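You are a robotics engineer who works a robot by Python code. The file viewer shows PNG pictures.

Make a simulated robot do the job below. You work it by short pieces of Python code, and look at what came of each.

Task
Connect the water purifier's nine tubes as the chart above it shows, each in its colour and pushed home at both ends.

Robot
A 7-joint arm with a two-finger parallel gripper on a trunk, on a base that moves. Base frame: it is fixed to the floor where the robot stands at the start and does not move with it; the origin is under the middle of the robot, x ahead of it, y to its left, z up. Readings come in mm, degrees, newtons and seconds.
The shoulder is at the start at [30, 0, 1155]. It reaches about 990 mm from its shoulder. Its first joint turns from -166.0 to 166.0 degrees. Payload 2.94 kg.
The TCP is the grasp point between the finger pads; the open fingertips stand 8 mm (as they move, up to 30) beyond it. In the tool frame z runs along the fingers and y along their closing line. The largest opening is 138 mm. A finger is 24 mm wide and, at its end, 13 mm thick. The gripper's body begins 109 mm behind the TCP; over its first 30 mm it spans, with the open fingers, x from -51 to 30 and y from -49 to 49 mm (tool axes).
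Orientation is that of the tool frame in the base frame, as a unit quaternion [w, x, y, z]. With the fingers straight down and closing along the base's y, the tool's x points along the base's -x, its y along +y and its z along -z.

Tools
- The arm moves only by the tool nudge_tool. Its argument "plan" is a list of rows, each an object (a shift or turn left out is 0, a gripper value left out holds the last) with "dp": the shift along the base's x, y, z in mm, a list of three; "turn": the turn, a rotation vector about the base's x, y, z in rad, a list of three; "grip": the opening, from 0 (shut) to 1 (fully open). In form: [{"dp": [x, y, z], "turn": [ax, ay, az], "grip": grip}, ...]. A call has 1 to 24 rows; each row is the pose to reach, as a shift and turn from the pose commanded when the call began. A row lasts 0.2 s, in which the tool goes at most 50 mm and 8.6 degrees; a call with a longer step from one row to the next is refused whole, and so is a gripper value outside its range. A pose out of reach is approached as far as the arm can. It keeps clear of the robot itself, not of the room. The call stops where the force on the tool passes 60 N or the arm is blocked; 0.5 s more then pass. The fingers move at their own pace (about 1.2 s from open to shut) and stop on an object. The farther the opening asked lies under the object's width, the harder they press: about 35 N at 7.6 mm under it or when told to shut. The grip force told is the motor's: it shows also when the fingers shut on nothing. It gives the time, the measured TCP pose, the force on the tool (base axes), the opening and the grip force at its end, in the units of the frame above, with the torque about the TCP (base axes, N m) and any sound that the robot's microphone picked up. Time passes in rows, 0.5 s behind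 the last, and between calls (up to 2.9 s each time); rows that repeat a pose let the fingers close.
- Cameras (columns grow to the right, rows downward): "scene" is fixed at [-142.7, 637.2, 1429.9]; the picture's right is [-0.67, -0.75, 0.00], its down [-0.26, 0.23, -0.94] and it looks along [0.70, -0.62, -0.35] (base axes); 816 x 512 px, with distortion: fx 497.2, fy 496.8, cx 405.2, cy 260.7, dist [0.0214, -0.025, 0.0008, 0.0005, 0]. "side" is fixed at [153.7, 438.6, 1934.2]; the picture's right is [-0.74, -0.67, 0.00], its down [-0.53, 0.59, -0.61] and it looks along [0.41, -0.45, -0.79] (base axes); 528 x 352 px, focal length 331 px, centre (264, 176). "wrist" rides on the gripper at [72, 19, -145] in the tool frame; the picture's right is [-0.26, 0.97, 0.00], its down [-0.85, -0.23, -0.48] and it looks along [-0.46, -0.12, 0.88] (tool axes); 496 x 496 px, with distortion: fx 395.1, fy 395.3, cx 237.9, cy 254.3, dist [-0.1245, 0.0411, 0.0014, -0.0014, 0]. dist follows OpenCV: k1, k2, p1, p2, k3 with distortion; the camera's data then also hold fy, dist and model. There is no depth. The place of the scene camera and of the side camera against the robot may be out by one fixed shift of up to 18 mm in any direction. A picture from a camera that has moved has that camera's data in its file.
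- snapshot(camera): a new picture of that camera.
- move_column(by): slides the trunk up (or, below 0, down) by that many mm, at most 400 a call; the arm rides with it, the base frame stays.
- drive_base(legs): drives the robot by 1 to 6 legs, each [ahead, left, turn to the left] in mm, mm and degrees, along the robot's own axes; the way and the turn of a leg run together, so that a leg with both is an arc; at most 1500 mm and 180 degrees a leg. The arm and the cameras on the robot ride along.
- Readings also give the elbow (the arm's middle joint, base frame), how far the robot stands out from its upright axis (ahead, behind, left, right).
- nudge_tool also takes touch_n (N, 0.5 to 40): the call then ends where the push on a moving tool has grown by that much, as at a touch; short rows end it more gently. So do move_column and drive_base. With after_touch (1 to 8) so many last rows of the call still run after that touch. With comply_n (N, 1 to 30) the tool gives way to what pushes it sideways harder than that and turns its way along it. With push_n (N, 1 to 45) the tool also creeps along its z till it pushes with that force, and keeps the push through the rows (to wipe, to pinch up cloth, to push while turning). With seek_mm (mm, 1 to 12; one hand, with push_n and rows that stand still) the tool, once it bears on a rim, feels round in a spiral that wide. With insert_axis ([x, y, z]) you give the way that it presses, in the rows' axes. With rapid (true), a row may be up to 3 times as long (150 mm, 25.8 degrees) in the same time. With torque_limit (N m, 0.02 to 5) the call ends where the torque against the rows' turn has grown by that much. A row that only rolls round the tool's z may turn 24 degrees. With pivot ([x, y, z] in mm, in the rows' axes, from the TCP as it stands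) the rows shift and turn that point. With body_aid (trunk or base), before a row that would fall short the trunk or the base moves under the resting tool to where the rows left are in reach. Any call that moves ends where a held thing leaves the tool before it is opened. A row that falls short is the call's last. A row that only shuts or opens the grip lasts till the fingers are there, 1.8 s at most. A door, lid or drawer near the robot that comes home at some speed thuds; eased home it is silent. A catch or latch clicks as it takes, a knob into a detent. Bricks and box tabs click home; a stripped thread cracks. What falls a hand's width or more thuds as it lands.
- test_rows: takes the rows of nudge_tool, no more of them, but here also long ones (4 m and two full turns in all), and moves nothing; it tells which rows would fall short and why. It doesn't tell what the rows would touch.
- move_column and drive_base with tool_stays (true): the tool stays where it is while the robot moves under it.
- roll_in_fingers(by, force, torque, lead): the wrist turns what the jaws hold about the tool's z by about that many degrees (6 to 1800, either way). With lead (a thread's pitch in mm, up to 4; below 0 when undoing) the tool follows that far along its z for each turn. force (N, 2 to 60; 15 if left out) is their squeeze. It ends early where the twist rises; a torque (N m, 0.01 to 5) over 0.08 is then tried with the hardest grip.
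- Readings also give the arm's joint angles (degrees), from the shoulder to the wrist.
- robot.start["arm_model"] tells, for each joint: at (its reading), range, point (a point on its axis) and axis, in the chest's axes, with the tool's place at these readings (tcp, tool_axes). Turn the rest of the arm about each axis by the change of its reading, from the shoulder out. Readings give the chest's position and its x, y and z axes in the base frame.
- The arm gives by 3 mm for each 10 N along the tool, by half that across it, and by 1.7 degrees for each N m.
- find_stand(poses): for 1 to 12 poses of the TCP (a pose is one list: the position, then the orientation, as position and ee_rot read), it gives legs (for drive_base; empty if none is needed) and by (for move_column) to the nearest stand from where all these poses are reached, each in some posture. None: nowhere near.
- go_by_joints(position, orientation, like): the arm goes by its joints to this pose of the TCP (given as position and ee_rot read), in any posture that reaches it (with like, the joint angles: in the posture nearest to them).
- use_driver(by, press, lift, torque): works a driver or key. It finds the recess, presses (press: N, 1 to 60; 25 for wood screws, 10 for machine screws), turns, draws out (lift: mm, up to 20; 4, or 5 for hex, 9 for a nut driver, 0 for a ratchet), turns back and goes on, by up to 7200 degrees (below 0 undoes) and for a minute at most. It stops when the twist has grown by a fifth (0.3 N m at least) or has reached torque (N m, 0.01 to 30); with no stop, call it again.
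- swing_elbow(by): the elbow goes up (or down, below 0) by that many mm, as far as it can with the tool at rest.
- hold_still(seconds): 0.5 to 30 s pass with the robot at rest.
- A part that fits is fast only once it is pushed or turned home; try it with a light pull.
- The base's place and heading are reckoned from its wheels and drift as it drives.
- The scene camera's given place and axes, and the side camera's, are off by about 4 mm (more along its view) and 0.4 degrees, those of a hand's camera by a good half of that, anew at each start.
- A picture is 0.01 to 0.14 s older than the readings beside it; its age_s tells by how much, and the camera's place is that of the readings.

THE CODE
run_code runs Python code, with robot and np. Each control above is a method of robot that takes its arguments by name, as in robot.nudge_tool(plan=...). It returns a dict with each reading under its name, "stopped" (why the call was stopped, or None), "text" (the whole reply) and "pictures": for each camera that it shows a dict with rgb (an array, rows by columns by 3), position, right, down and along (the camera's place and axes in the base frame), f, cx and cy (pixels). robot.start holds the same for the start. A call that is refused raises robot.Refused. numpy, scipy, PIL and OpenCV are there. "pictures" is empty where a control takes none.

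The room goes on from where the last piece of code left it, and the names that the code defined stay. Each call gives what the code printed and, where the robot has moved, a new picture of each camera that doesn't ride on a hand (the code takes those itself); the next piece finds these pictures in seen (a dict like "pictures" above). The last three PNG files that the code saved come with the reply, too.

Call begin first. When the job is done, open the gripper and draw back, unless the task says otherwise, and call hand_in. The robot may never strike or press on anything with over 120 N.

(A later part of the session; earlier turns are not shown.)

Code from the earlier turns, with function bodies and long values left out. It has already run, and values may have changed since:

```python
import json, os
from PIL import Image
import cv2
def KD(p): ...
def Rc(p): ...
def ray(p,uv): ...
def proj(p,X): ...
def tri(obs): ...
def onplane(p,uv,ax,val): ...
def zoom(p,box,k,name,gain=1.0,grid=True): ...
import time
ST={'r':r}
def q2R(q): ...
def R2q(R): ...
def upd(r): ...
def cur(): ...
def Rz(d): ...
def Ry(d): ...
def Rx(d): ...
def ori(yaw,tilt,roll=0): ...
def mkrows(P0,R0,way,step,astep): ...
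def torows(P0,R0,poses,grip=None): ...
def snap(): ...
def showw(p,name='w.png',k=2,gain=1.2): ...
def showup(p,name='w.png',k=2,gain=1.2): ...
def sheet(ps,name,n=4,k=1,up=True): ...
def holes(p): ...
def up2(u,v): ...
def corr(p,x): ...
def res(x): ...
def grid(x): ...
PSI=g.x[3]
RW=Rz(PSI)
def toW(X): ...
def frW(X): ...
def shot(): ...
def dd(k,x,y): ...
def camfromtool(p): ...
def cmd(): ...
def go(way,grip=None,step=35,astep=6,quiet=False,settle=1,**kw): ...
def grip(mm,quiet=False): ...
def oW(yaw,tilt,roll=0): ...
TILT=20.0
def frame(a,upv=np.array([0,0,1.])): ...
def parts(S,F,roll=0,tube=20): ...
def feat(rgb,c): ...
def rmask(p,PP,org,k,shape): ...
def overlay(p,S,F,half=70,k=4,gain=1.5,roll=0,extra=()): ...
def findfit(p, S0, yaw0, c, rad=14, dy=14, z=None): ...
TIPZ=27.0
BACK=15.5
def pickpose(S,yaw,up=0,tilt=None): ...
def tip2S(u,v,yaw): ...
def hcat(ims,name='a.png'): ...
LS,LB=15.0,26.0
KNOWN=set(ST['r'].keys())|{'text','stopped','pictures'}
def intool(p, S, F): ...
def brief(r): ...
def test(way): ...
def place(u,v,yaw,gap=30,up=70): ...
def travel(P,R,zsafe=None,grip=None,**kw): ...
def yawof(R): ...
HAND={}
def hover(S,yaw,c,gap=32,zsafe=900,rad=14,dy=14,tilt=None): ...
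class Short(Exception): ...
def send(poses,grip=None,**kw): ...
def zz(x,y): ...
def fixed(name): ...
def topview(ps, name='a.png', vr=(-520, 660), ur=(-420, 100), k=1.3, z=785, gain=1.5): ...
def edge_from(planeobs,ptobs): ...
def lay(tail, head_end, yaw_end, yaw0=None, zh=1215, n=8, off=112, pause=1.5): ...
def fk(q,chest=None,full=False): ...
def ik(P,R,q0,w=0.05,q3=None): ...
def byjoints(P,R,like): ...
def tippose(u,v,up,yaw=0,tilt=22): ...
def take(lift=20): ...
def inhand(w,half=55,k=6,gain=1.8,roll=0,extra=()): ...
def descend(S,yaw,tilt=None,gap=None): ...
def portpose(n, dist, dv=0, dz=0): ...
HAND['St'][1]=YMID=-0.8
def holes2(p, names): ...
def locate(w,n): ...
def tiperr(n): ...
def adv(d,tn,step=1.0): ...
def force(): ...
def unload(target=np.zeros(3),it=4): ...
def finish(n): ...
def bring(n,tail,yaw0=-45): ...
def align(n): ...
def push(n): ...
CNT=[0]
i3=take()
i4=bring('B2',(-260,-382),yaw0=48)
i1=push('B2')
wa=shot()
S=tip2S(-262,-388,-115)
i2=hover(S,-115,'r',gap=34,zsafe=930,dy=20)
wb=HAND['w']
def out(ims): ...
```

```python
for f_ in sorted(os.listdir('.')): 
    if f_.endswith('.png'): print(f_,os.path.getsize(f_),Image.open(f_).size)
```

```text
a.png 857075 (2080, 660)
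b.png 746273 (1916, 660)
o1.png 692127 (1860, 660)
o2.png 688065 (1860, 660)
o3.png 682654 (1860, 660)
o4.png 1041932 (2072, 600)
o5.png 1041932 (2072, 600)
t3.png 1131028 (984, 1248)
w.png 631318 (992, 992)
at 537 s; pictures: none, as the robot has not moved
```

View /workdir/runs/start0/o5.png

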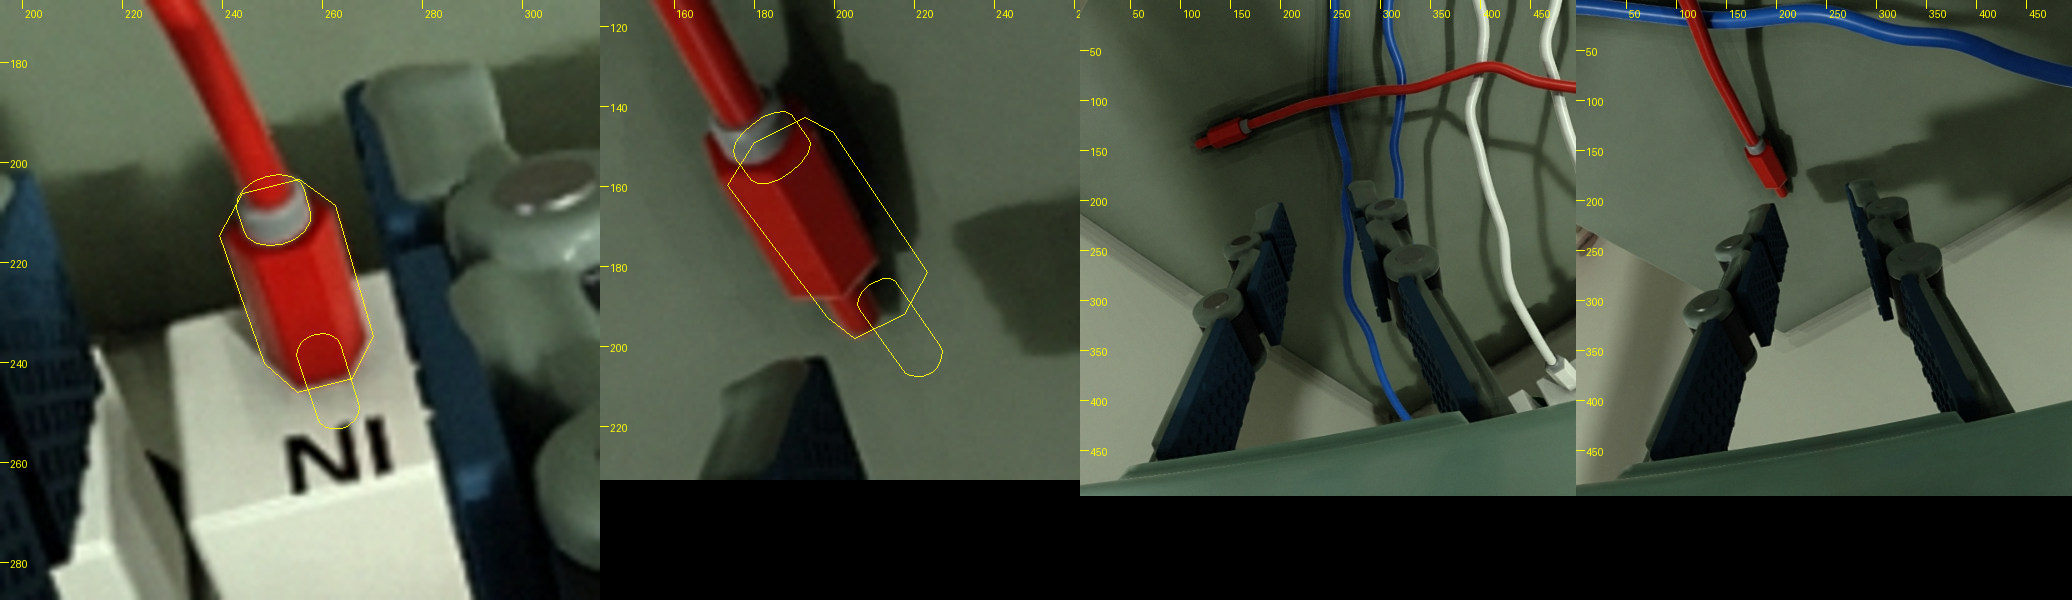

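```python
from scipy.optimize import minimize
def out(ims):
    CNT[0]+=1; rows=[[]]
    for i in ims:
        if sum(x.width for x in rows[-1])+i.width>1950: rows.append([])
        rows[-1].append(i)
    W=max(sum(x.width for x in r_) for r_ in rows); H=sum(max(x.height for x in r_) for r_ in rows); o=Image.new('RGB',(W,H)); y=0
    for r_ in rows:
        x=0
        for i in r_: o.paste(i,(x,y)); x+=i.width
        y+=max(i.height for i in r_)
    o.save('o%d.png'%CNT[0])
def Fof(yaw,pitch): return Rz(PSI+yaw)@Ry(pitch)   # pitch>0: stem down
def fit3(ps,S,yaw,pitch,c,roll=None,fixz=False):
    k=3; data=[]
    for p in ps:
        uv=proj(p,np.vstack(parts(S,Fof(yaw,pitch)))); lo=np.floor(uv.min(0))-22; wh=(np.ceil(uv.max(0))+22-lo).astype(int)
        pad=cv2.copyMakeBorder(feat(p['rgb'],c),300,300,300,300,cv2.BORDER_REPLICATE); x0,y0=(lo+300).astype(int)
        I=cv2.resize(pad[y0:y0+wh[1],x0:x0+wh[0]],None,fx=k,fy=k); data.append((p,lo,I,{s_:I-cv2.GaussianBlur(I,(0,0),s_*k) for s_ in (6,2.5)}))
    def cost(x,s_):
        PP=parts(x[:3],Fof(x[3],x[4]),x[5],tube=10); use=PP if c=='w' else [PP[0],PP[1],PP[3]]; t=0
        for p,lo,I,Hs in data:
            M=rmask(p,use,lo,k,I.shape); t+=(M*Hs[s_]).sum()/np.sqrt(M.sum())
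        return -t
    best=None
    for r0 in ([0,20,40] if roll is None else [roll]):
        x=np.r_[S,yaw,pitch,r0]
        for s_,sc_ in ((6,1.),(2.5,.4)):
            sim=np.vstack([x]+[x+np.eye(6)[i]*[3,3,3,5,6,10][i]*sc_ for i in range(6)])
            o=minimize(cost,x,args=(s_,),method='Nelder-Mead',options=dict(initial_simplex=sim,maxfev=350,xatol=.05,fatol=1e-3)); x=o.x
        if best is None or o.fun<best[0]: best=(o.fun,x)
    x=best[1]; print('fit3',toW(x[:3]),x[3:].round(1),round(best[0],1)); return x
def elbowup(by=200):
    r=upd(robot.swing_elbow(by=by)); brief(r); return r
elbowup(200)
tipX,e1=tri([(wa,(115,145)),(wb,(207.5,195))]); colX,e2=tri([(wa,(165,126)),(wb,(183,147))]); print(toW(tipX),e1,toW(colX),e2)
a=(tipX-colX)@RW; a/=np.linalg.norm(a); yw=np.degrees(np.arctan2(a[1],a[0])); pt=np.degrees(-np.arcsin(a[2])); print(yw,pt)
x=fit3([wa,wb],tipX-RW@a*LS,yw,pt,'r')
out([overlay(p,x[:3],Fof(x[3],x[4]),50,6,1.7,x[5]) for p in (wa,wb)])
```

```text
t 539.2 W [-243.9  -350.23  852.4 ] F [-0.4  0.6 -0.4] gap 33.4 gf 0.1 q [18, 47, -7, 86, -19, 48, 104]  [('out of reach, approached as far as the arm can', 'row 1')]
[-274.23 -366.78  782.79] [0.6, 0.6] [-256.55 -328.16  793.48] [0.5, 0.5]
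-114.59893523351717 14.12514337838033
fit3 [-267.28 -351.63  788.36] [-113.3   13.2   73.8] -16.6
at 539 s; pictures: scene, side, o6.png
```

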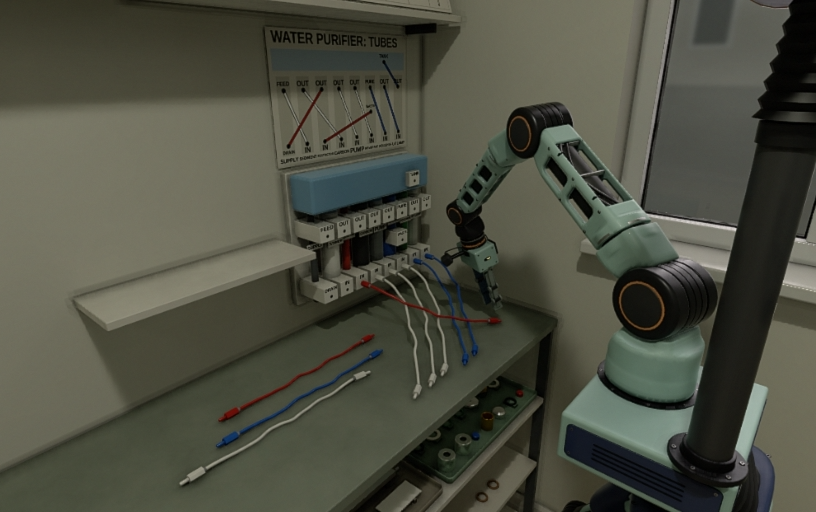

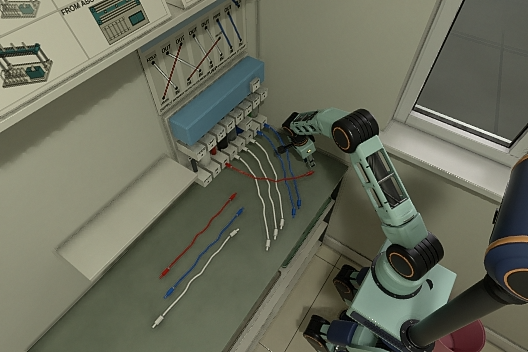

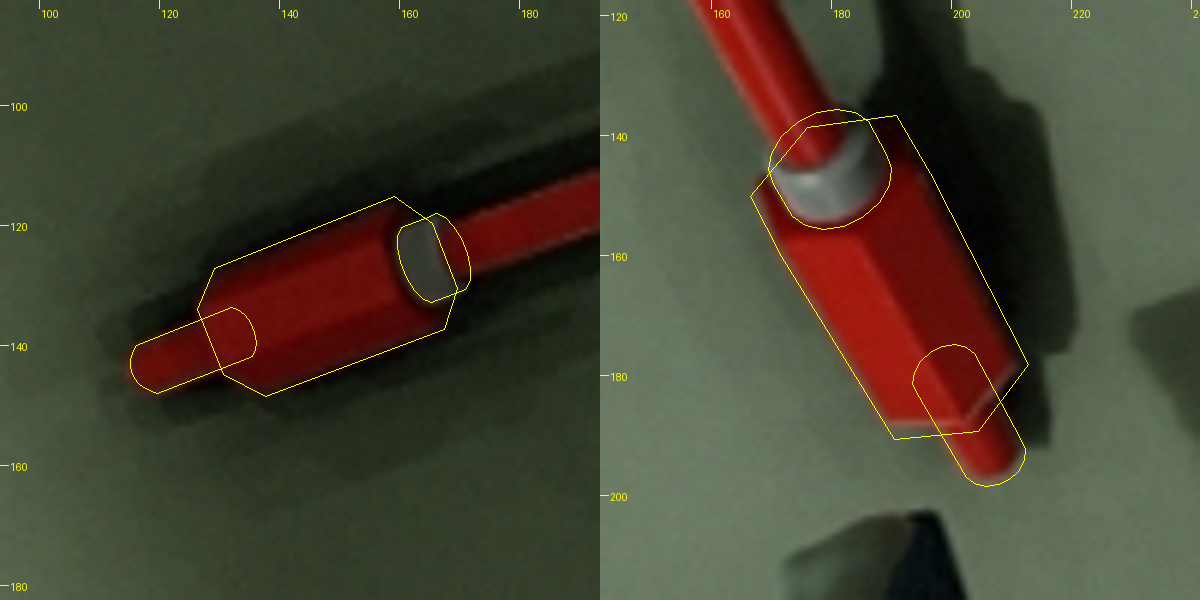

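```python
def pose3(S,yaw,pitch,up=0,deep=8.0):
    F=Fof(yaw,pitch); R=oW(yaw,TILT-pitch); C=S-F[:,0]*BACK+R[:,2]*deep
    low=C[2]-12*abs(np.sin(np.radians(TILT-pitch))); lift=max(0,782.5-low)
    return C-R[:,2]*(TIPZ+lift+up),R
def take3(x,c,views,gap=32,lift=20):
    S,yaw,pitch=x[:3],x[3],x[4]
    P,R=pose3(S,yaw,pitch); go(pose3(S,yaw,pitch,35),grip=gap/138,quiet=True)
    go(pose3(S,yaw,pitch,12),quiet=True,settle=2); e=pose3(S,yaw,pitch,12)[0]-cur()[0]
    r=send(mkrows(*cmd(),[(P+0.7*e,R)],1.5,5),touch_n=2.5); print('at',cur()[0]-P,r['stopped'])
    if r['stopped']:
        if cur()[0][2]-P[2]>3: raise Short('early touch')
        go((cmd()[0]+[0,0,0.8],cmd()[1]),quiet=True)
    w=shot(); x=fit3(views+[w],S,yaw,pitch,c,x[5])
    x2=fit3([w],x[:3],x[3],x[4],c,x[5]) if 0 else x
    St,Ft=intool(w,x[:3],Fof(x[3],x[4])); print('tool',St,Ft[:,0])
    a=Ft[:,0].copy(); a[1]=0; a/=np.linalg.norm(a); St[1]=YMID
    HAND.update(St=St,Ft=frame(a,np.array([0,0,-1.])),c=c,w0=w)
    i0=overlay(w,x[:3],Fof(x[3],x[4]),55,5,1.8,x[5])
    r=grip(0,True); HAND['wg']=shot()
    go((cmd()[0]+[0,0,lift],cmd()[1])); w=shot(); HAND['wl']=w
    return [i0,inhand(w)]
out(take3(x,'r',[wa]))
```

```text
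at [ 1.21 -2.53  1.82] None
fit3 [-267.46 -352.48  788.19] [-113.2   12.6   72.5] -17.1
tool [-12.3   -1.51  26.26] [-0.94  0.01  0.33]
t 544.5 W [-260.49 -336.35  833.2 ] F [ 0.7  0.5 -0.2] gap 13.3 gf 34.5 q [30, 45, 0, 91, -10, 42, 91]  []
at 545 s; pictures: scene, side, o7.png
```

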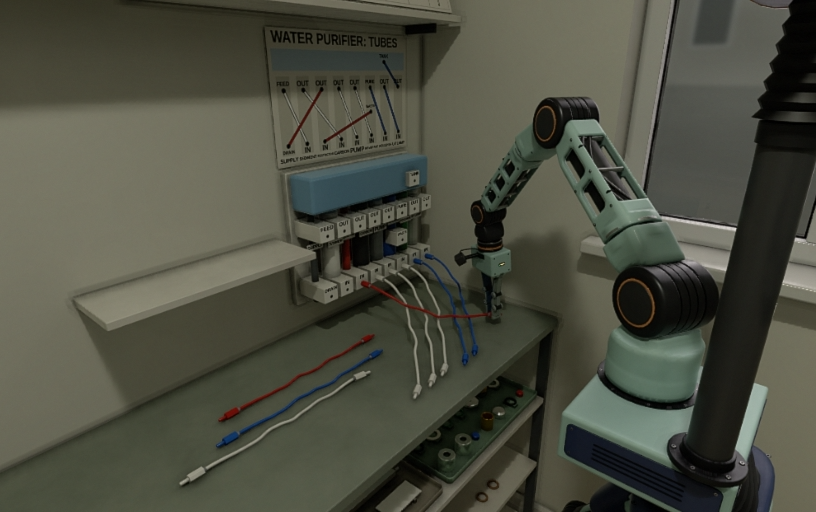

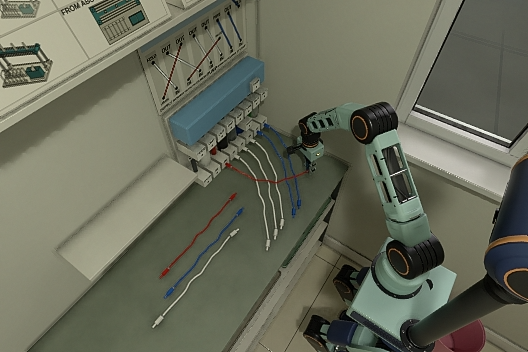

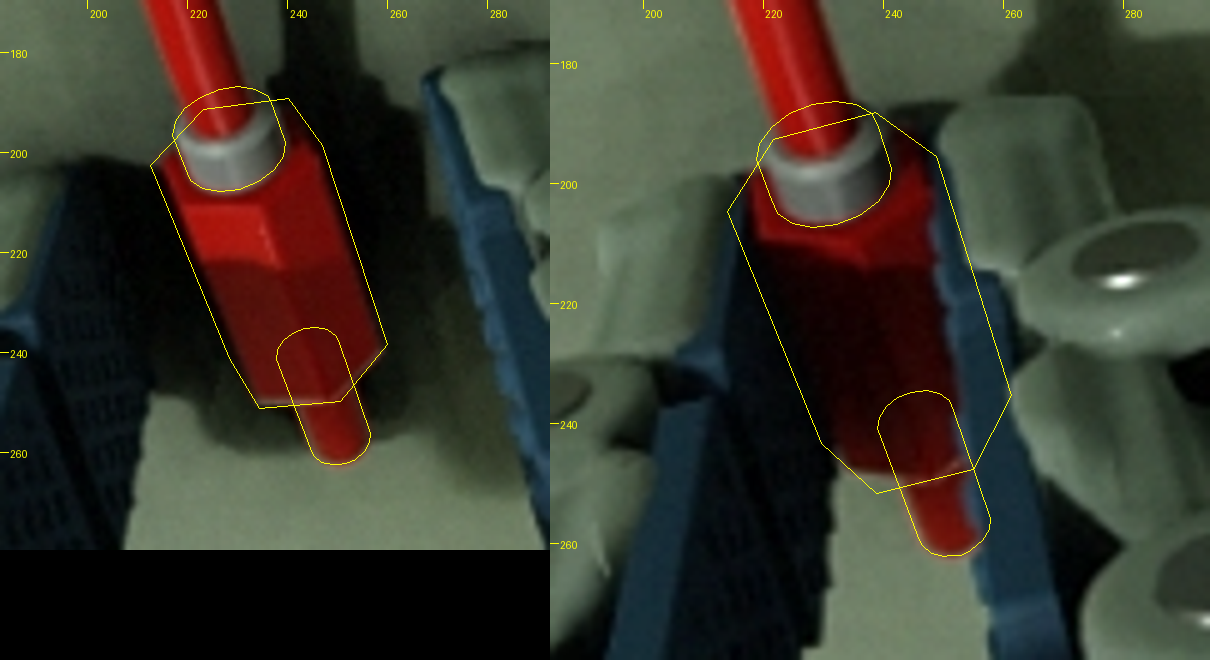

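```python
def corner_clear():
    return float((HAND['St']-np.array([-12,YMID,TIPZ]))@HAND['Ft'][:,0])
print(corner_clear())
go((cmd()[0]-[0,0,20],cmd()[1]),step=5,touch_n=3)
grip(30,True)
def pose3(S,yaw,pitch,up=0,deep=7.0):
    F=Fof(yaw,pitch); R=oW(yaw,TILT-pitch); C=S-F[:,0]*18.0+R[:,2]*deep
    low=C[2]-12*abs(np.sin(np.radians(TILT-pitch))); lift=max(0,782.5-low)
    return C-R[:,2]*(TIPZ+lift+up),R
def sideview(S,yaw,dy=-60,h=70):
    # a look from the side, turned towards yaw 0
    y=yaw-np.sign(yaw)*abs(dy); R=oW(y,8); P=np.array(S)+[0,0,h+TIPZ]
    go([(cmd()[0]*[1,1,0]+[0,0,P[2]],cmd()[1]),(P,R)],quiet=True,settle=2); return shot()
wb=shot(); wa=sideview(x[:3],x[3])
x=fit3([wa,wb],x[:3],x[3],x[4],'r')
go(pose3(x[:3],x[3],x[4],60),quiet=True)
ims=take3(x,'r',[wa]); print(corner_clear()); out(ims)
```

```text
0.04099671345335986
t 546.2 W [-261.06 -337.69  813.9 ] F [-0.6 -0.   0.5] gap 13.3 gf 34.9 q [30, 47, 1, 91, -11, 40, 92] STOP:stopped in row 5: the force on the tool changed by as much a []
fit3 [-267.87 -349.8   790.21] [-114.2   14.7   16.3] -17.9
at [-0.82  0.45  0.02] None
fit3 [-267.72 -350.01  789.73] [-114.2   14.    16.7] -18.1
tool [-16.33   1.81  26.85] [-0.94  0.    0.33]
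t 558.4 W [-260.5  -333.22  836.7 ] F [ 0.8  0.8 -0.9] gap 13.3 gf 34.6 q [31, 44, 1, 91, -9, 43, 91]  []
4.036533890361321
at 558 s; pictures: scene, side, o8.png
```

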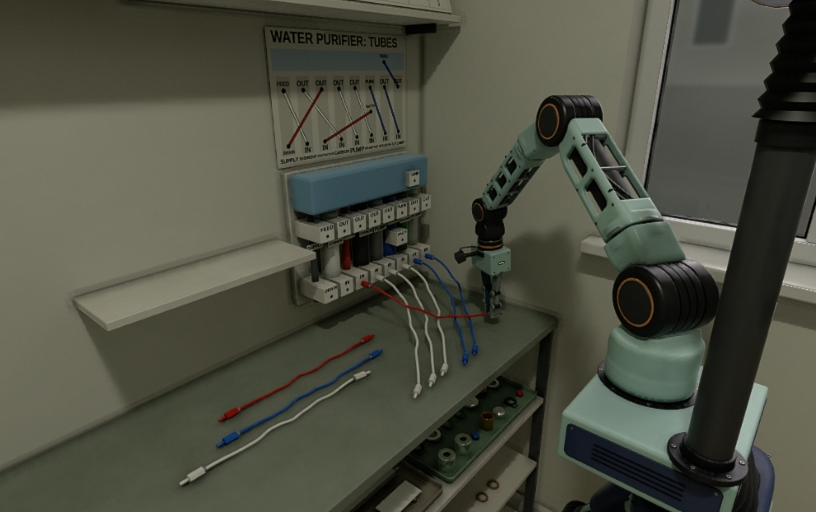

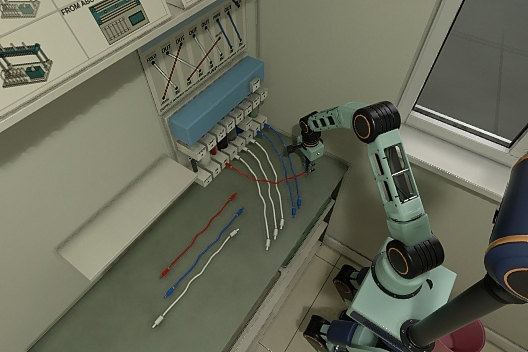

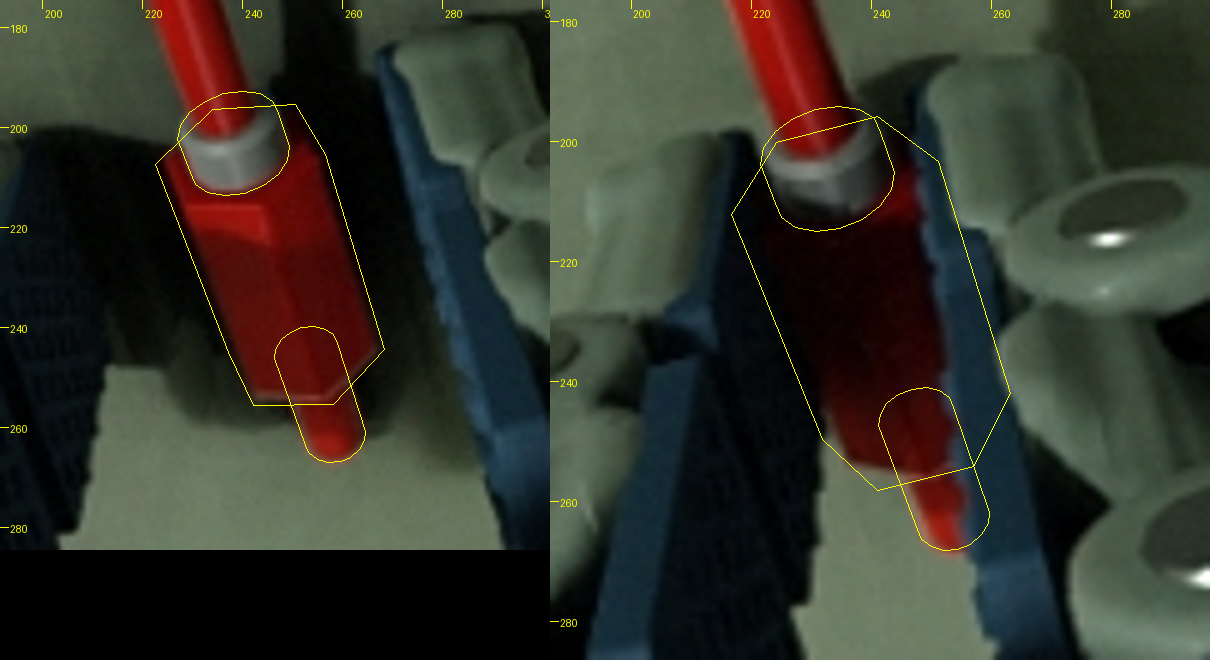

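```python
def fitpose(Sw,yaw,pitch=0,roll=0):
    R=Fof(yaw,pitch)@Rx(roll)@HAND['Ft'].T; return frW(Sw)-R@HAND['St'],R
way=[fitpose((-240,-340,900),-105),fitpose((-190,-340,970),-70),fitpose((-120,-305,998),-30),portpose('W',45,0,8),portpose('W',22)]
test(way)
go(way,step=15,astep=4)
i1=align('W')
out([i1,zoom(fixed('scene'),(330,170,530,410),3,None,1.5),zoom(HAND['wc'],(0,0,496,496),1,None,1.5)])
```

```text
every row is in reach
t 566.6 W [ -61.   -269.78 1003.6 ] F [ 0.1  0.5 -0.9] gap 13.3 gf 35.0 q [39, 46, 31, 66, -19, 53, -10]  []
NO HOLES
tip rel. port [-21.86  -0.02  -1.19] axis [ 1.   -0.01  0.01]
holes ['T5', 'T7'] shift [-0.5  -0.95  0.39] rms 0.37
tip rel. port [-8.16  0.82 -0.51] axis [ 1. -0.  0.]
at 568 s; pictures: scene, side, o9.png
```

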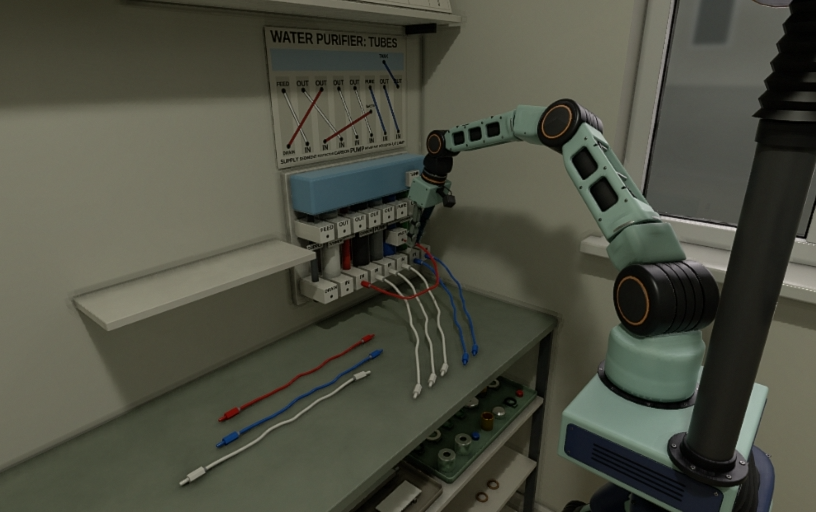

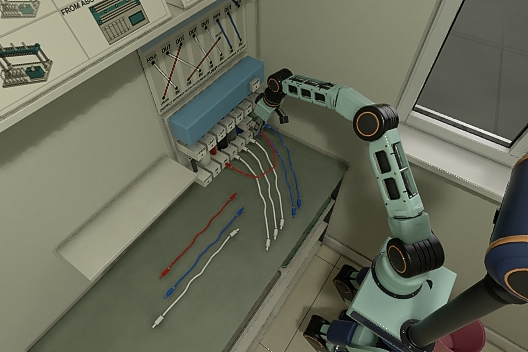

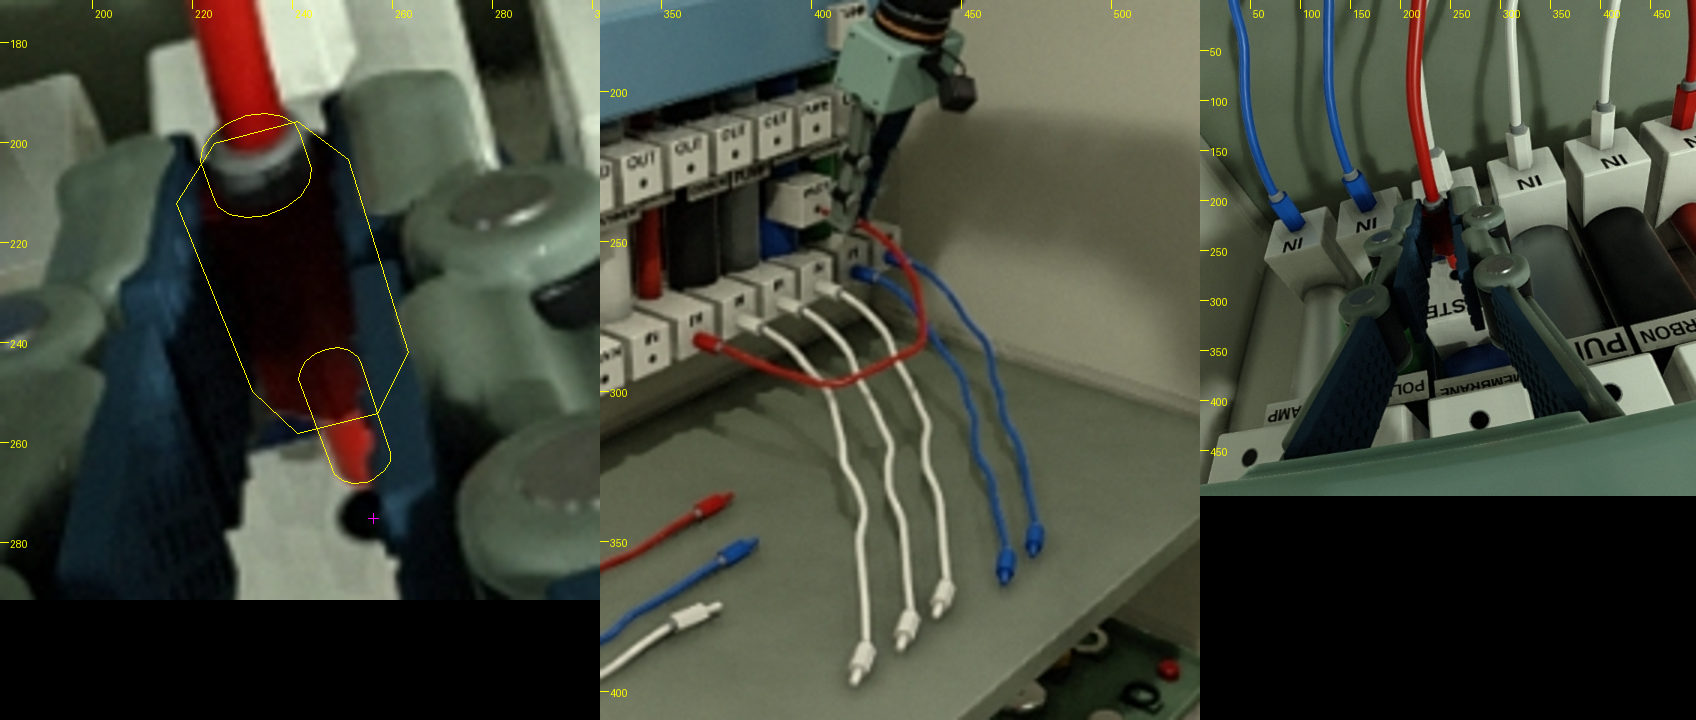

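```python
HAND['e'][2]+=0.6
i1=push('W')
go([(frW([-170,-260,1080]),oW(0,TILT)),(frW([-280,-110,960]),oW(30,5)),(frW([-280,-90,900]),oW(40,0))],quiet=True)
wa=shot()
out([i1,topview([wa],None,vr=(-300,120),ur=(-390,-150),k=3,z=787,gain=1.4)])
```

```text
-4.4:0,-1,-1 -1.9:-1,-0,-0 0.5:-1,-1,-1 1.5:-2,1,-1 3.7:-4,-1,1 8.2:-4,-2,1 9.0:-5,-1,1 9.5:-7,-1,0 9.9:-9,1,2 10.9:-10,1,1 10.8:-14,0,2 14.1:-10,0,0*snap 14.5:-14,1,1
unloaded [ 0.01 -0.81 -0.32] pull [ 4.97  0.04 -0.71] moved -0.2
F [0.34 2.48 0.3 ]
t 590.4 W [ -83.05 -270.43 1062.7 ] F [-1.   0.  -0.4] gap 29.9 gf 0.0 q [41, 40, 32, 67, -16, 58, -12]  []
holes ['T3', 'T5'] shift [-0.24 -0.49  0.12] rms 0.07
at 593 s; pictures: scene, side, o10.png
```

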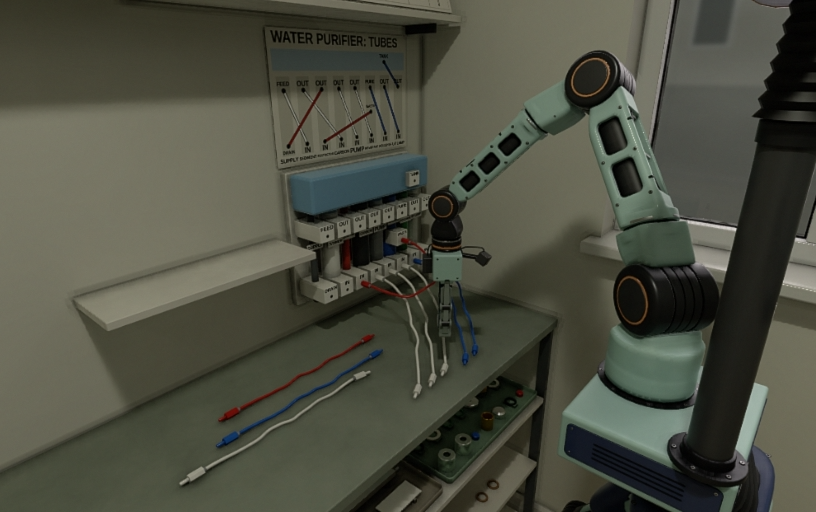

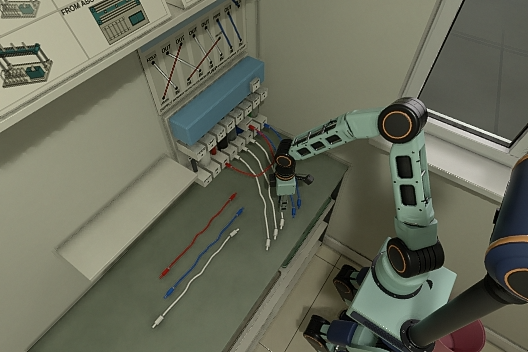

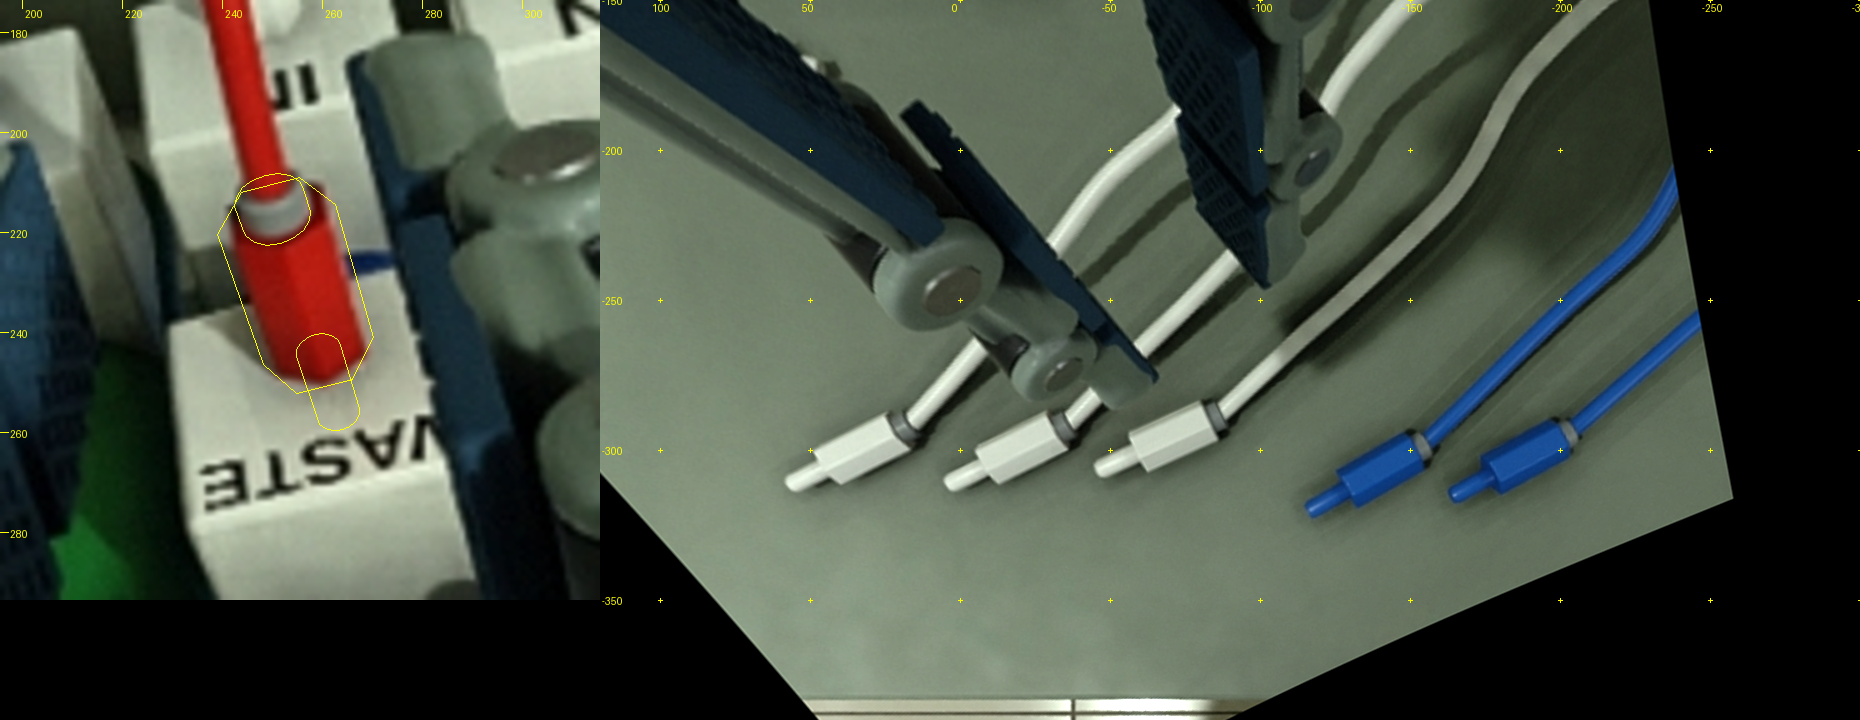

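```python
def pose3(S,yaw,pitch,up=0,deep=7.0,side=0.):
    F=Fof(yaw,pitch); t=TILT-pitch; R=oW(yaw,t)
    zc=(S-F[:,0]*16.5)[2]; d=min(deep,(zc-781.0-12*abs(np.sin(np.radians(t))))/np.cos(np.radians(t)))
    C=S-F[:,0]*(15.3+0.37*d)+R[:,2]*d+F[:,1]*(side-YMID)
    return C-R[:,2]*(TIPZ+up),R
def prep(tip,yaw,c,wa,gap=24,zsafe=930,pitch=2):
    S=tip2S(*tip,yaw); S,yaw,sc_=findfit(wa,S,yaw,c,6,10)
    travel(*pose3(S,yaw,pitch,35),max(zsafe,cmd()[0][2]),grip=gap/138,quiet=True,settle=2); wb=shot()
    x=fit3([wa,wb],S,yaw,pitch,c); brief(ST['r'])
    HAND.update(x=x,c=c,wa=wa)
    return [overlay(p,x[:3],Fof(x[3],x[4]),60,4,1.7,x[5]) for p in (wa,wb)]+[zoom(wb,(0,0,496,496),1,None,1.4)]
def take3(side=0.,lift=20):
    x,c,views=HAND['x'],HAND['c'],[HAND['wa']]
    S,yaw,pitch=x[:3],x[3],max(x[4],0)
    P,R=pose3(S,yaw,pitch,side=side)
    Pu=pose3(S,yaw,pitch,18,side=side)[0]; go((Pu,R),quiet=True,settle=2)
    # servo on the picture before the fingers come down beside the fitting
    w=shot(); x1=fit3(views+[w],S,yaw,pitch,c,x[5]); St,Ft=intool(w,x1[:3],Fof(x1[3],x1[4]))
    e=R@(St-R.T@(S-Pu)); print('servo',e@RW); e=np.clip(e,-3,3)*[1,1,0]
    go((Pu+e,R),quiet=True)
    r=send(mkrows(*cmd(),[(P+e-[0,0,1],R)],1.5,5),touch_n=2.5); print('at',(cur()[0]-P)@RW,'touch' if r['stopped'] else 'free')
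    if r['stopped']:
        if cur()[0][2]-P[2]>3.8: raise Short('early touch')
        go((cmd()[0]+[0,0,0.6],cmd()[1]),quiet=True)
    w=shot(); x=fit3(views+[w],x1[:3],x1[3],x1[4],c,x1[5])
    St,Ft=intool(w,x[:3],Fof(x[3],x[4])); print('tool',St,Ft[:,0])
    a=Ft[:,0].copy(); a[1]=0; a/=np.linalg.norm(a); St[1]=YMID
    HAND.update(St=St,Ft=frame(a,np.array([0,0,-1.])),c=c,w0=w)
    i0=overlay(w,x[:3],Fof(x[3],x[4]),55,5,1.8,x[5])
    r=grip(0,True); HAND['wg']=shot()
    go((cmd()[0]+[0,0,lift],cmd()[1])); w=shot(); HAND['wl']=w; print('corner',round(corner_clear(),1))
    return [i0,inhand(w)]
WA=wa
out(prep((-315,-163),117,'b',WA))
```

```text
fit3 [-308.28 -176.29  787.86] [119.6   5.1  17.8] -15.6
t 597.6 W [-290.13 -206.92  840.9 ] F [ 0.1  0.2 -0.5] gap 24.1 gf 0.0 q [64, 59, 55, 95, -38, 65, -117]  []
at 598 s; pictures: scene, side, o11.png
```

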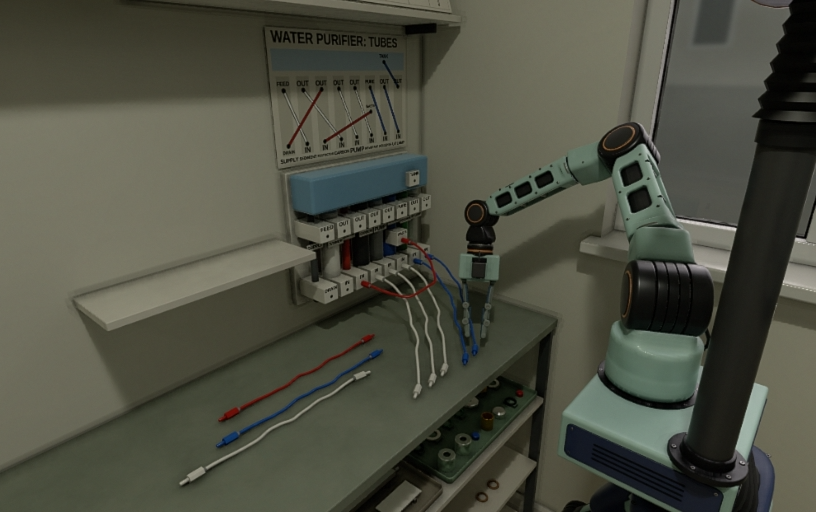

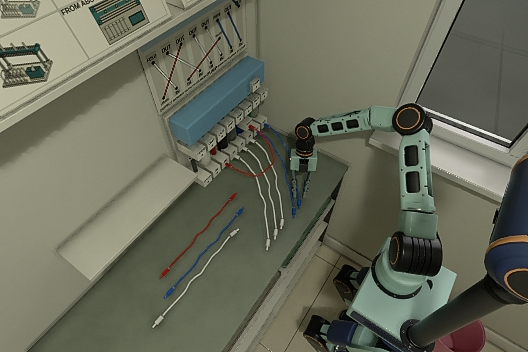

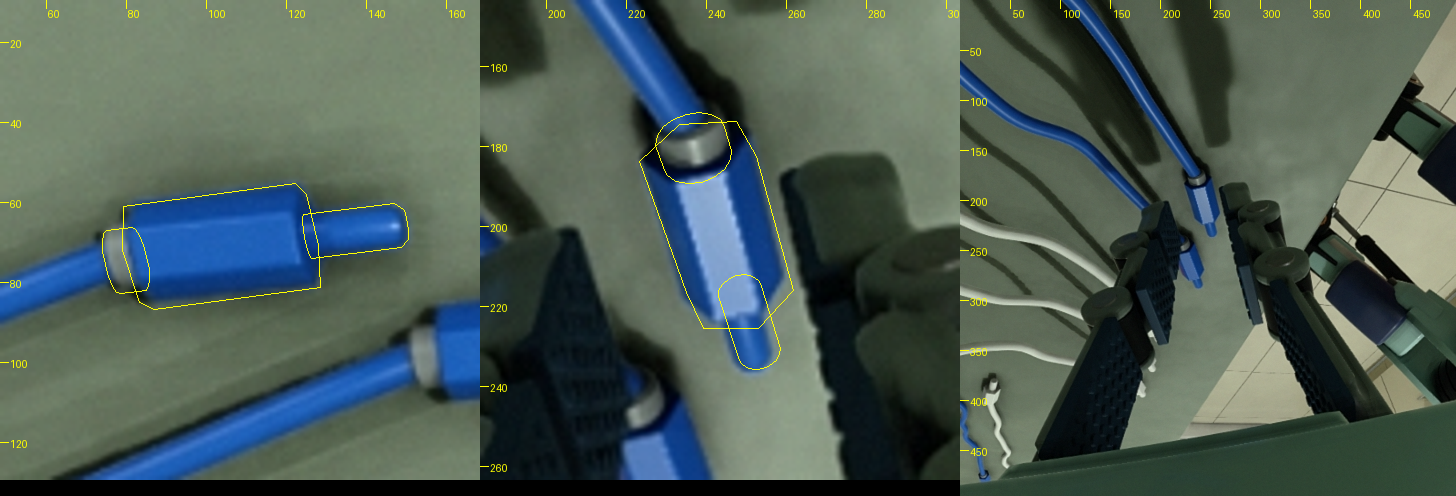

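```python
def parts(S,F,roll=0,tube=20):
    def ring(s,r,n,ph=0):
        t=np.arange(n)*2*np.pi/n+np.radians(ph); return S+np.c_[np.full(n,s),r*np.cos(t),r*np.sin(t)]@F.T
    if tube==10: tube=3
    return [np.vstack([ring(0,7.7,6,roll),ring(-LB,7.7,6,roll)]),np.vstack([ring(0,3.15,16),ring(LS-1.2,3.15,16),ring(LS,2.2,16)]),
            np.vstack([ring(-LB,4.5,16),ring(-LB-4,4.5,16)]),np.vstack([ring(-LB-4,3.2,16),ring(-LB-4-tube,3.2,16)])]
def brief(r):
    st=r.get('stopped'); 
    print('t',r.get('clock'),'W',toW(r['position']).round(1),'F',(np.array(r.get('mean force',r['force']))@RW).round(1),'gap',r.get('finger_gap'),'q',[int(x) for x in r.get('joint angles')],'elb',toW(r['elbow']).astype(int),'STOP:'+st[:60] if st else '', [ (k,r[k]) for k in r if k not in KNOWN and not k.startswith('stopped') and k!='mean force'])
elbowup(40)
wb=shot(); x=HAND['x']
for r0 in (0,18): x2=fit3([WA,wb],x[:3],x[3],2,'b',r0)
HAND['x']=fit3([WA,wb],x[:3],x[3],2,'b')
out(take3(side=1.0))
```

```text
t 598.6 W [-290.4 -207.3  840.8] F [-0.1 -0.4 -0.4] gap 24.1 q [56, 52, 41, 95, -25, 59, -127] elb [-535 -270 1306]  []
fit3 [-308.14 -176.4   787.56] [118.6   3.    7.7] -15.3
fit3 [-308.13 -176.43  787.66] [118.6   2.9   8.3] -15.3
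fit3 [-308.12 -176.43  787.6 ] [118.6   2.6   7. ] -15.4
fit3 [-308.09 -176.74  786.54] [118.4   3.    7.7] -16.4
servo [-1.12 -1.26  1.62]
at [ 0.53 -2.14  1.33] touch
fit3 [-308.23 -176.75  786.65] [118.1   1.6   7.3] -16.5
tool [-16.44  -2.55  31.51] [-0.95 -0.    0.33]
t 604.6 W [-298.2 -199.   832. ] F [-0.6 -0.8  0.3] gap 15.1 q [56, 51, 41, 98, -25, 56, -125] elb [-536 -273 1308]  []
corner 5.7
at 605 s; pictures: scene, side, o12.png
```

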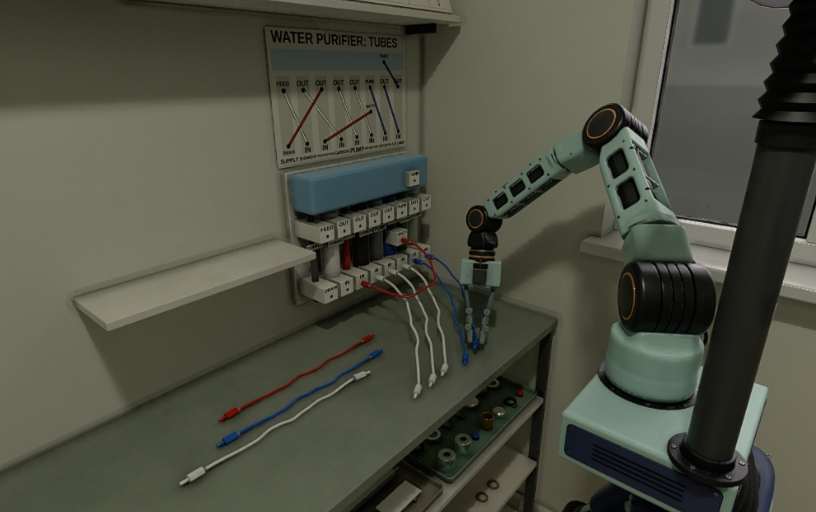

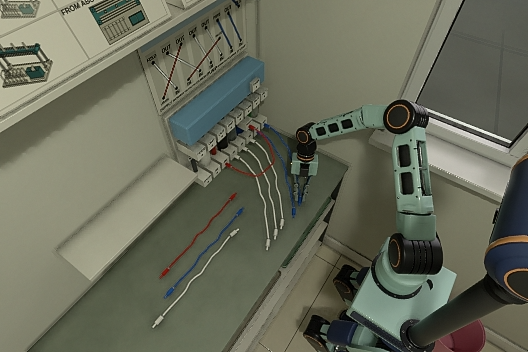

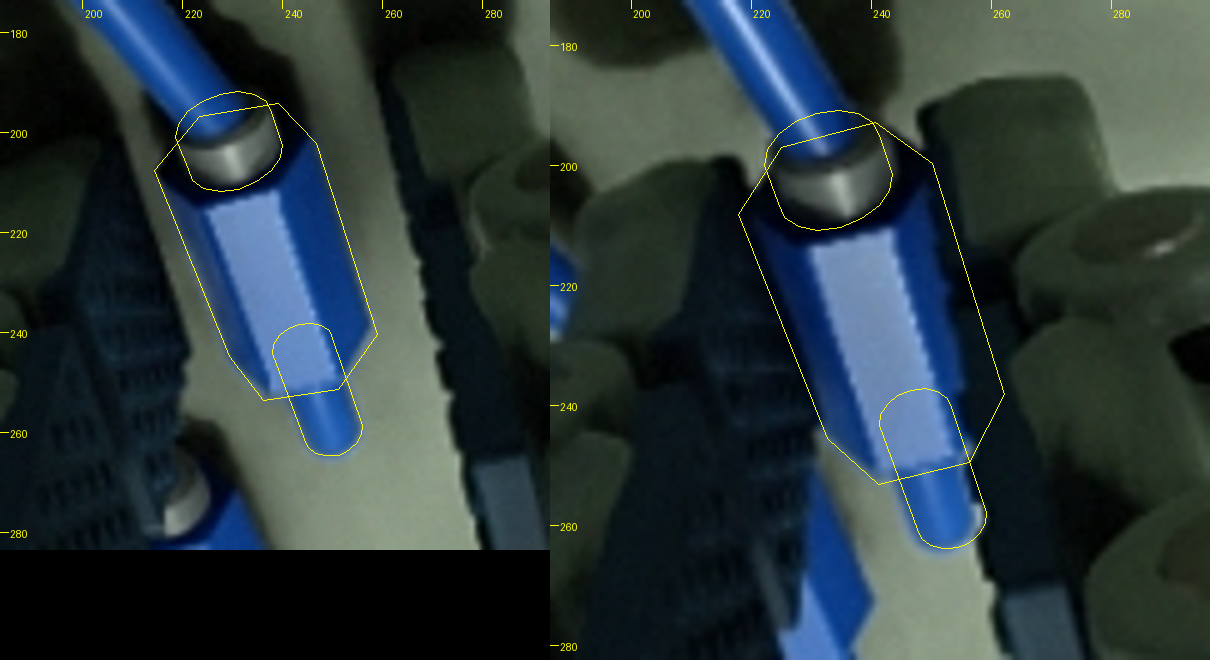

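```python
go([fitpose((-295,-215,890),108)],step=15,astep=4)
r=upd(robot.move_column(by=110,tool_stays=True)); brief(r); ST['cmd']=cur()
way=[fitpose((-240,-265,1010),75),fitpose((-150,-300,1070),35),portpose('T6',45,0,8),portpose('T6',22)]
t=test(way+[portpose('T6',-28)])
assert 'every row' in t
go(way[:2],step=15,astep=4); go(way[2:],step=15,astep=4)
i1=align('T6')
out([i1,zoom(fixed('scene'),(330,150,530,390),3,None,1.5),zoom(HAND['wc'],(0,0,496,496),1,None,1.5)])
```

```text
t 606.6 W [-287.8 -239.6  914.8] F [ 0.5 -0.1 -0.1] gap 15.1 q [60, 46, 43, 90, -17, 67, -123] elb [-564 -266 1336]  []
t 608.9 W [-288.3 -240.2  914.6] F [ 0.1  0.5 -0.6] gap 15.1 q [58, 57, 38, 91, -23, 56, -122] elb [-535 -295 1390]  []
every row is in reach
t 613.8 W [-171.2 -315.5 1094.5] F [ 0.5  0.4 -0.4] gap 15.1 q [53, 41, 29, 79, -1, 55, -65] elb [-554 -234 1465]  []
t 616.5 W [ -62.2 -323.2 1086.7] F [ 0.2 -0.3  0.1] gap 15.1 q [34, 49, 14, 61, -3, 52, -25] elb [-470 -193 1427]  []
holes ['T4', 'T5'] shift [-0.13 -0.06 -0.86] rms 0.06
tip rel. port [-22.68   0.25  -0.76] axis [1.   0.   0.01]
holes ['T4', 'T5', 'K'] shift [-0.64 -0.44  0.11] rms 0.11
tip rel. port [-6.73  0.46  0.35] axis [1.   0.   0.01]
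at 618 s; pictures: scene, side, o13.png
```

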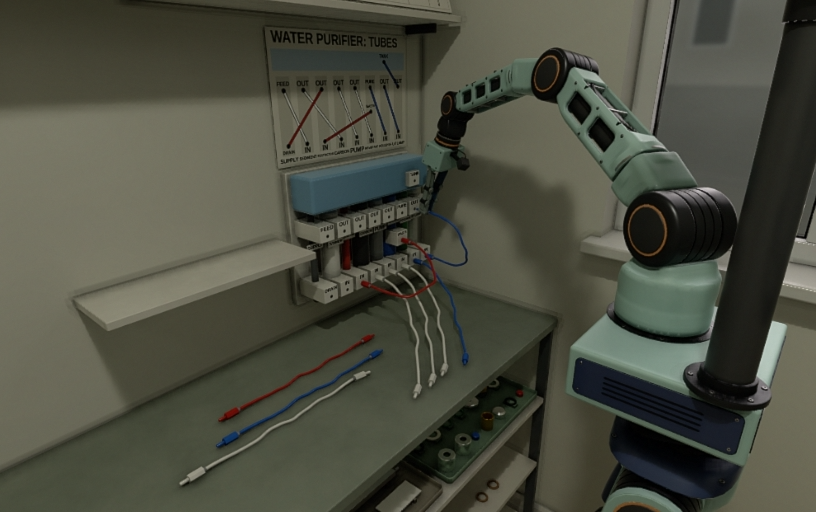

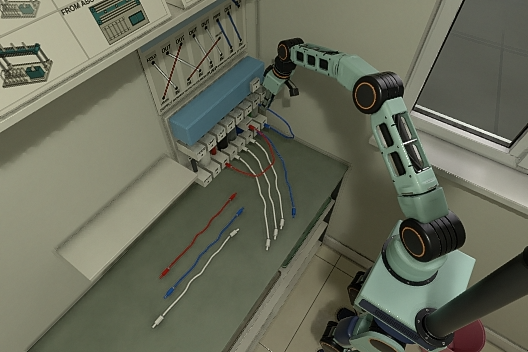

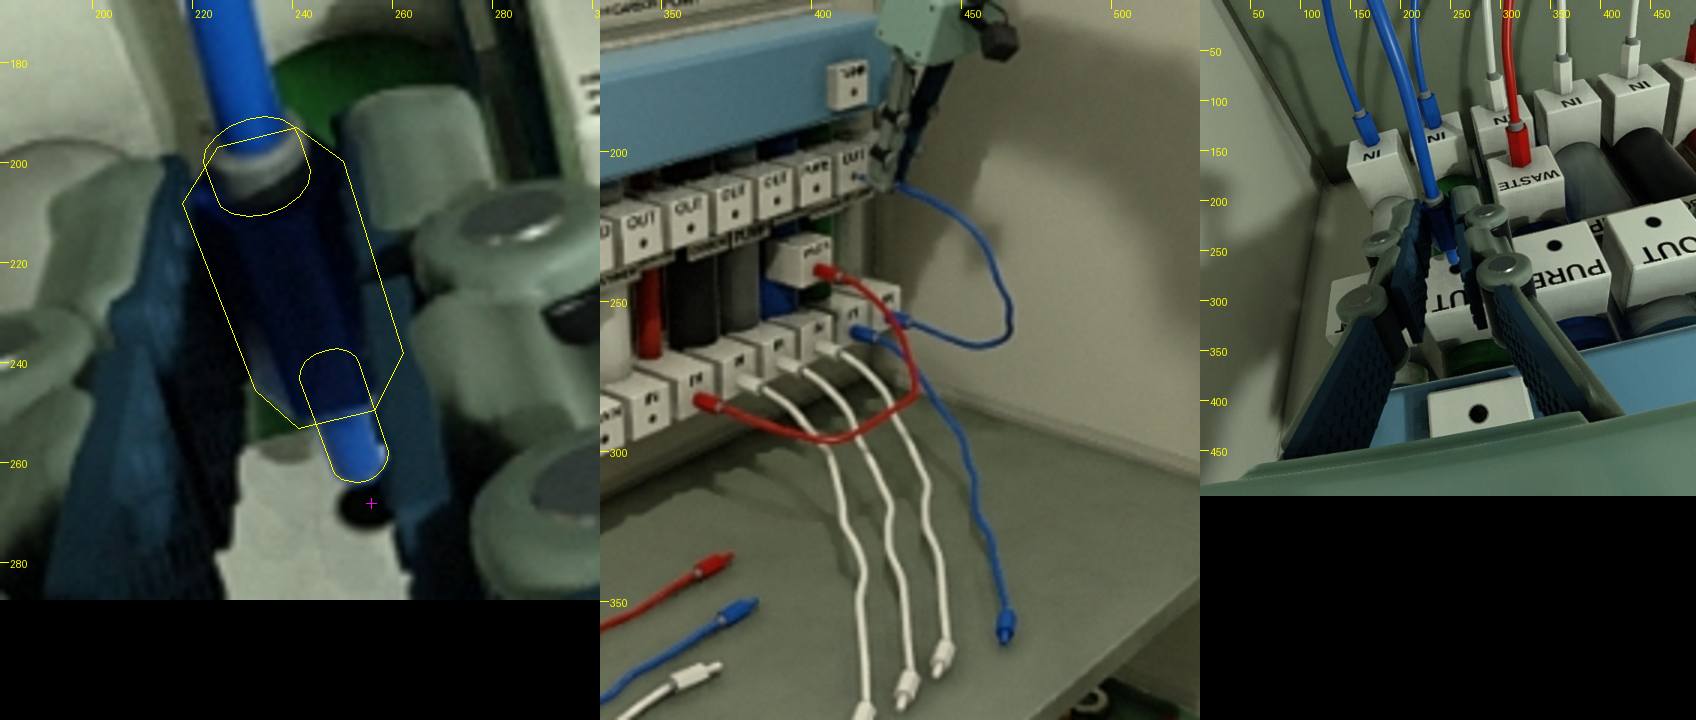

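```python
i1=push('T6')
go([(frW([-200,-280,1140]),oW(0,TILT)),(frW([-290,-110,1000]),oW(30,5)),(frW([-290,-70,900]),oW(40,0))],quiet=True,settle=2)
WA=shot()
ims=prep((-321,-115),117,'b',WA,gap=28)
out([i1]+ims)
```

```text
-3.6:-1,0,-1 -0.9:-0,-0,-0 2.4:-0,-0,0 4.5:-0,-0,-1 5.6:-3,0,1 8.3:-2,1,0 10.0:-4,2,-0 10.5:-4,2,1 11.3:-7,2,0 11.7:-11,2,0 12.2:-12,2,2 13.7:-14,2,1 16.6:-11,1,1*snap 16.8:-16,1,2
unloaded [-0.26 -0.2  -0.23] pull [ 3.52  0.17 -0.71] moved -0.2
F [2.47 0.98 0.31]
t 640.0 W [ -84.6 -323.8 1144.9] F [-0.5  0.4  0.5] gap 29.9 q [35, 42, 15, 63, -1, 57, -26] elb [-499 -182 1457]  []
holes ['T3', 'T4', 'K'] shift [ 0.35 -0.76 -0.73] rms 0.08
fit3 [-313.22 -129.89  787.84] [119.7   2.1   8.9] -16.7
t 647.7 W [-294.6 -160.4  844.3] F [ 0.7 -0.  -0.7] gap 28.6 q [52, 64, 40, 97, -35, 49, -119] elb [-496 -289 1347]  []
at 648 s; pictures: scene, side, o14.png
```

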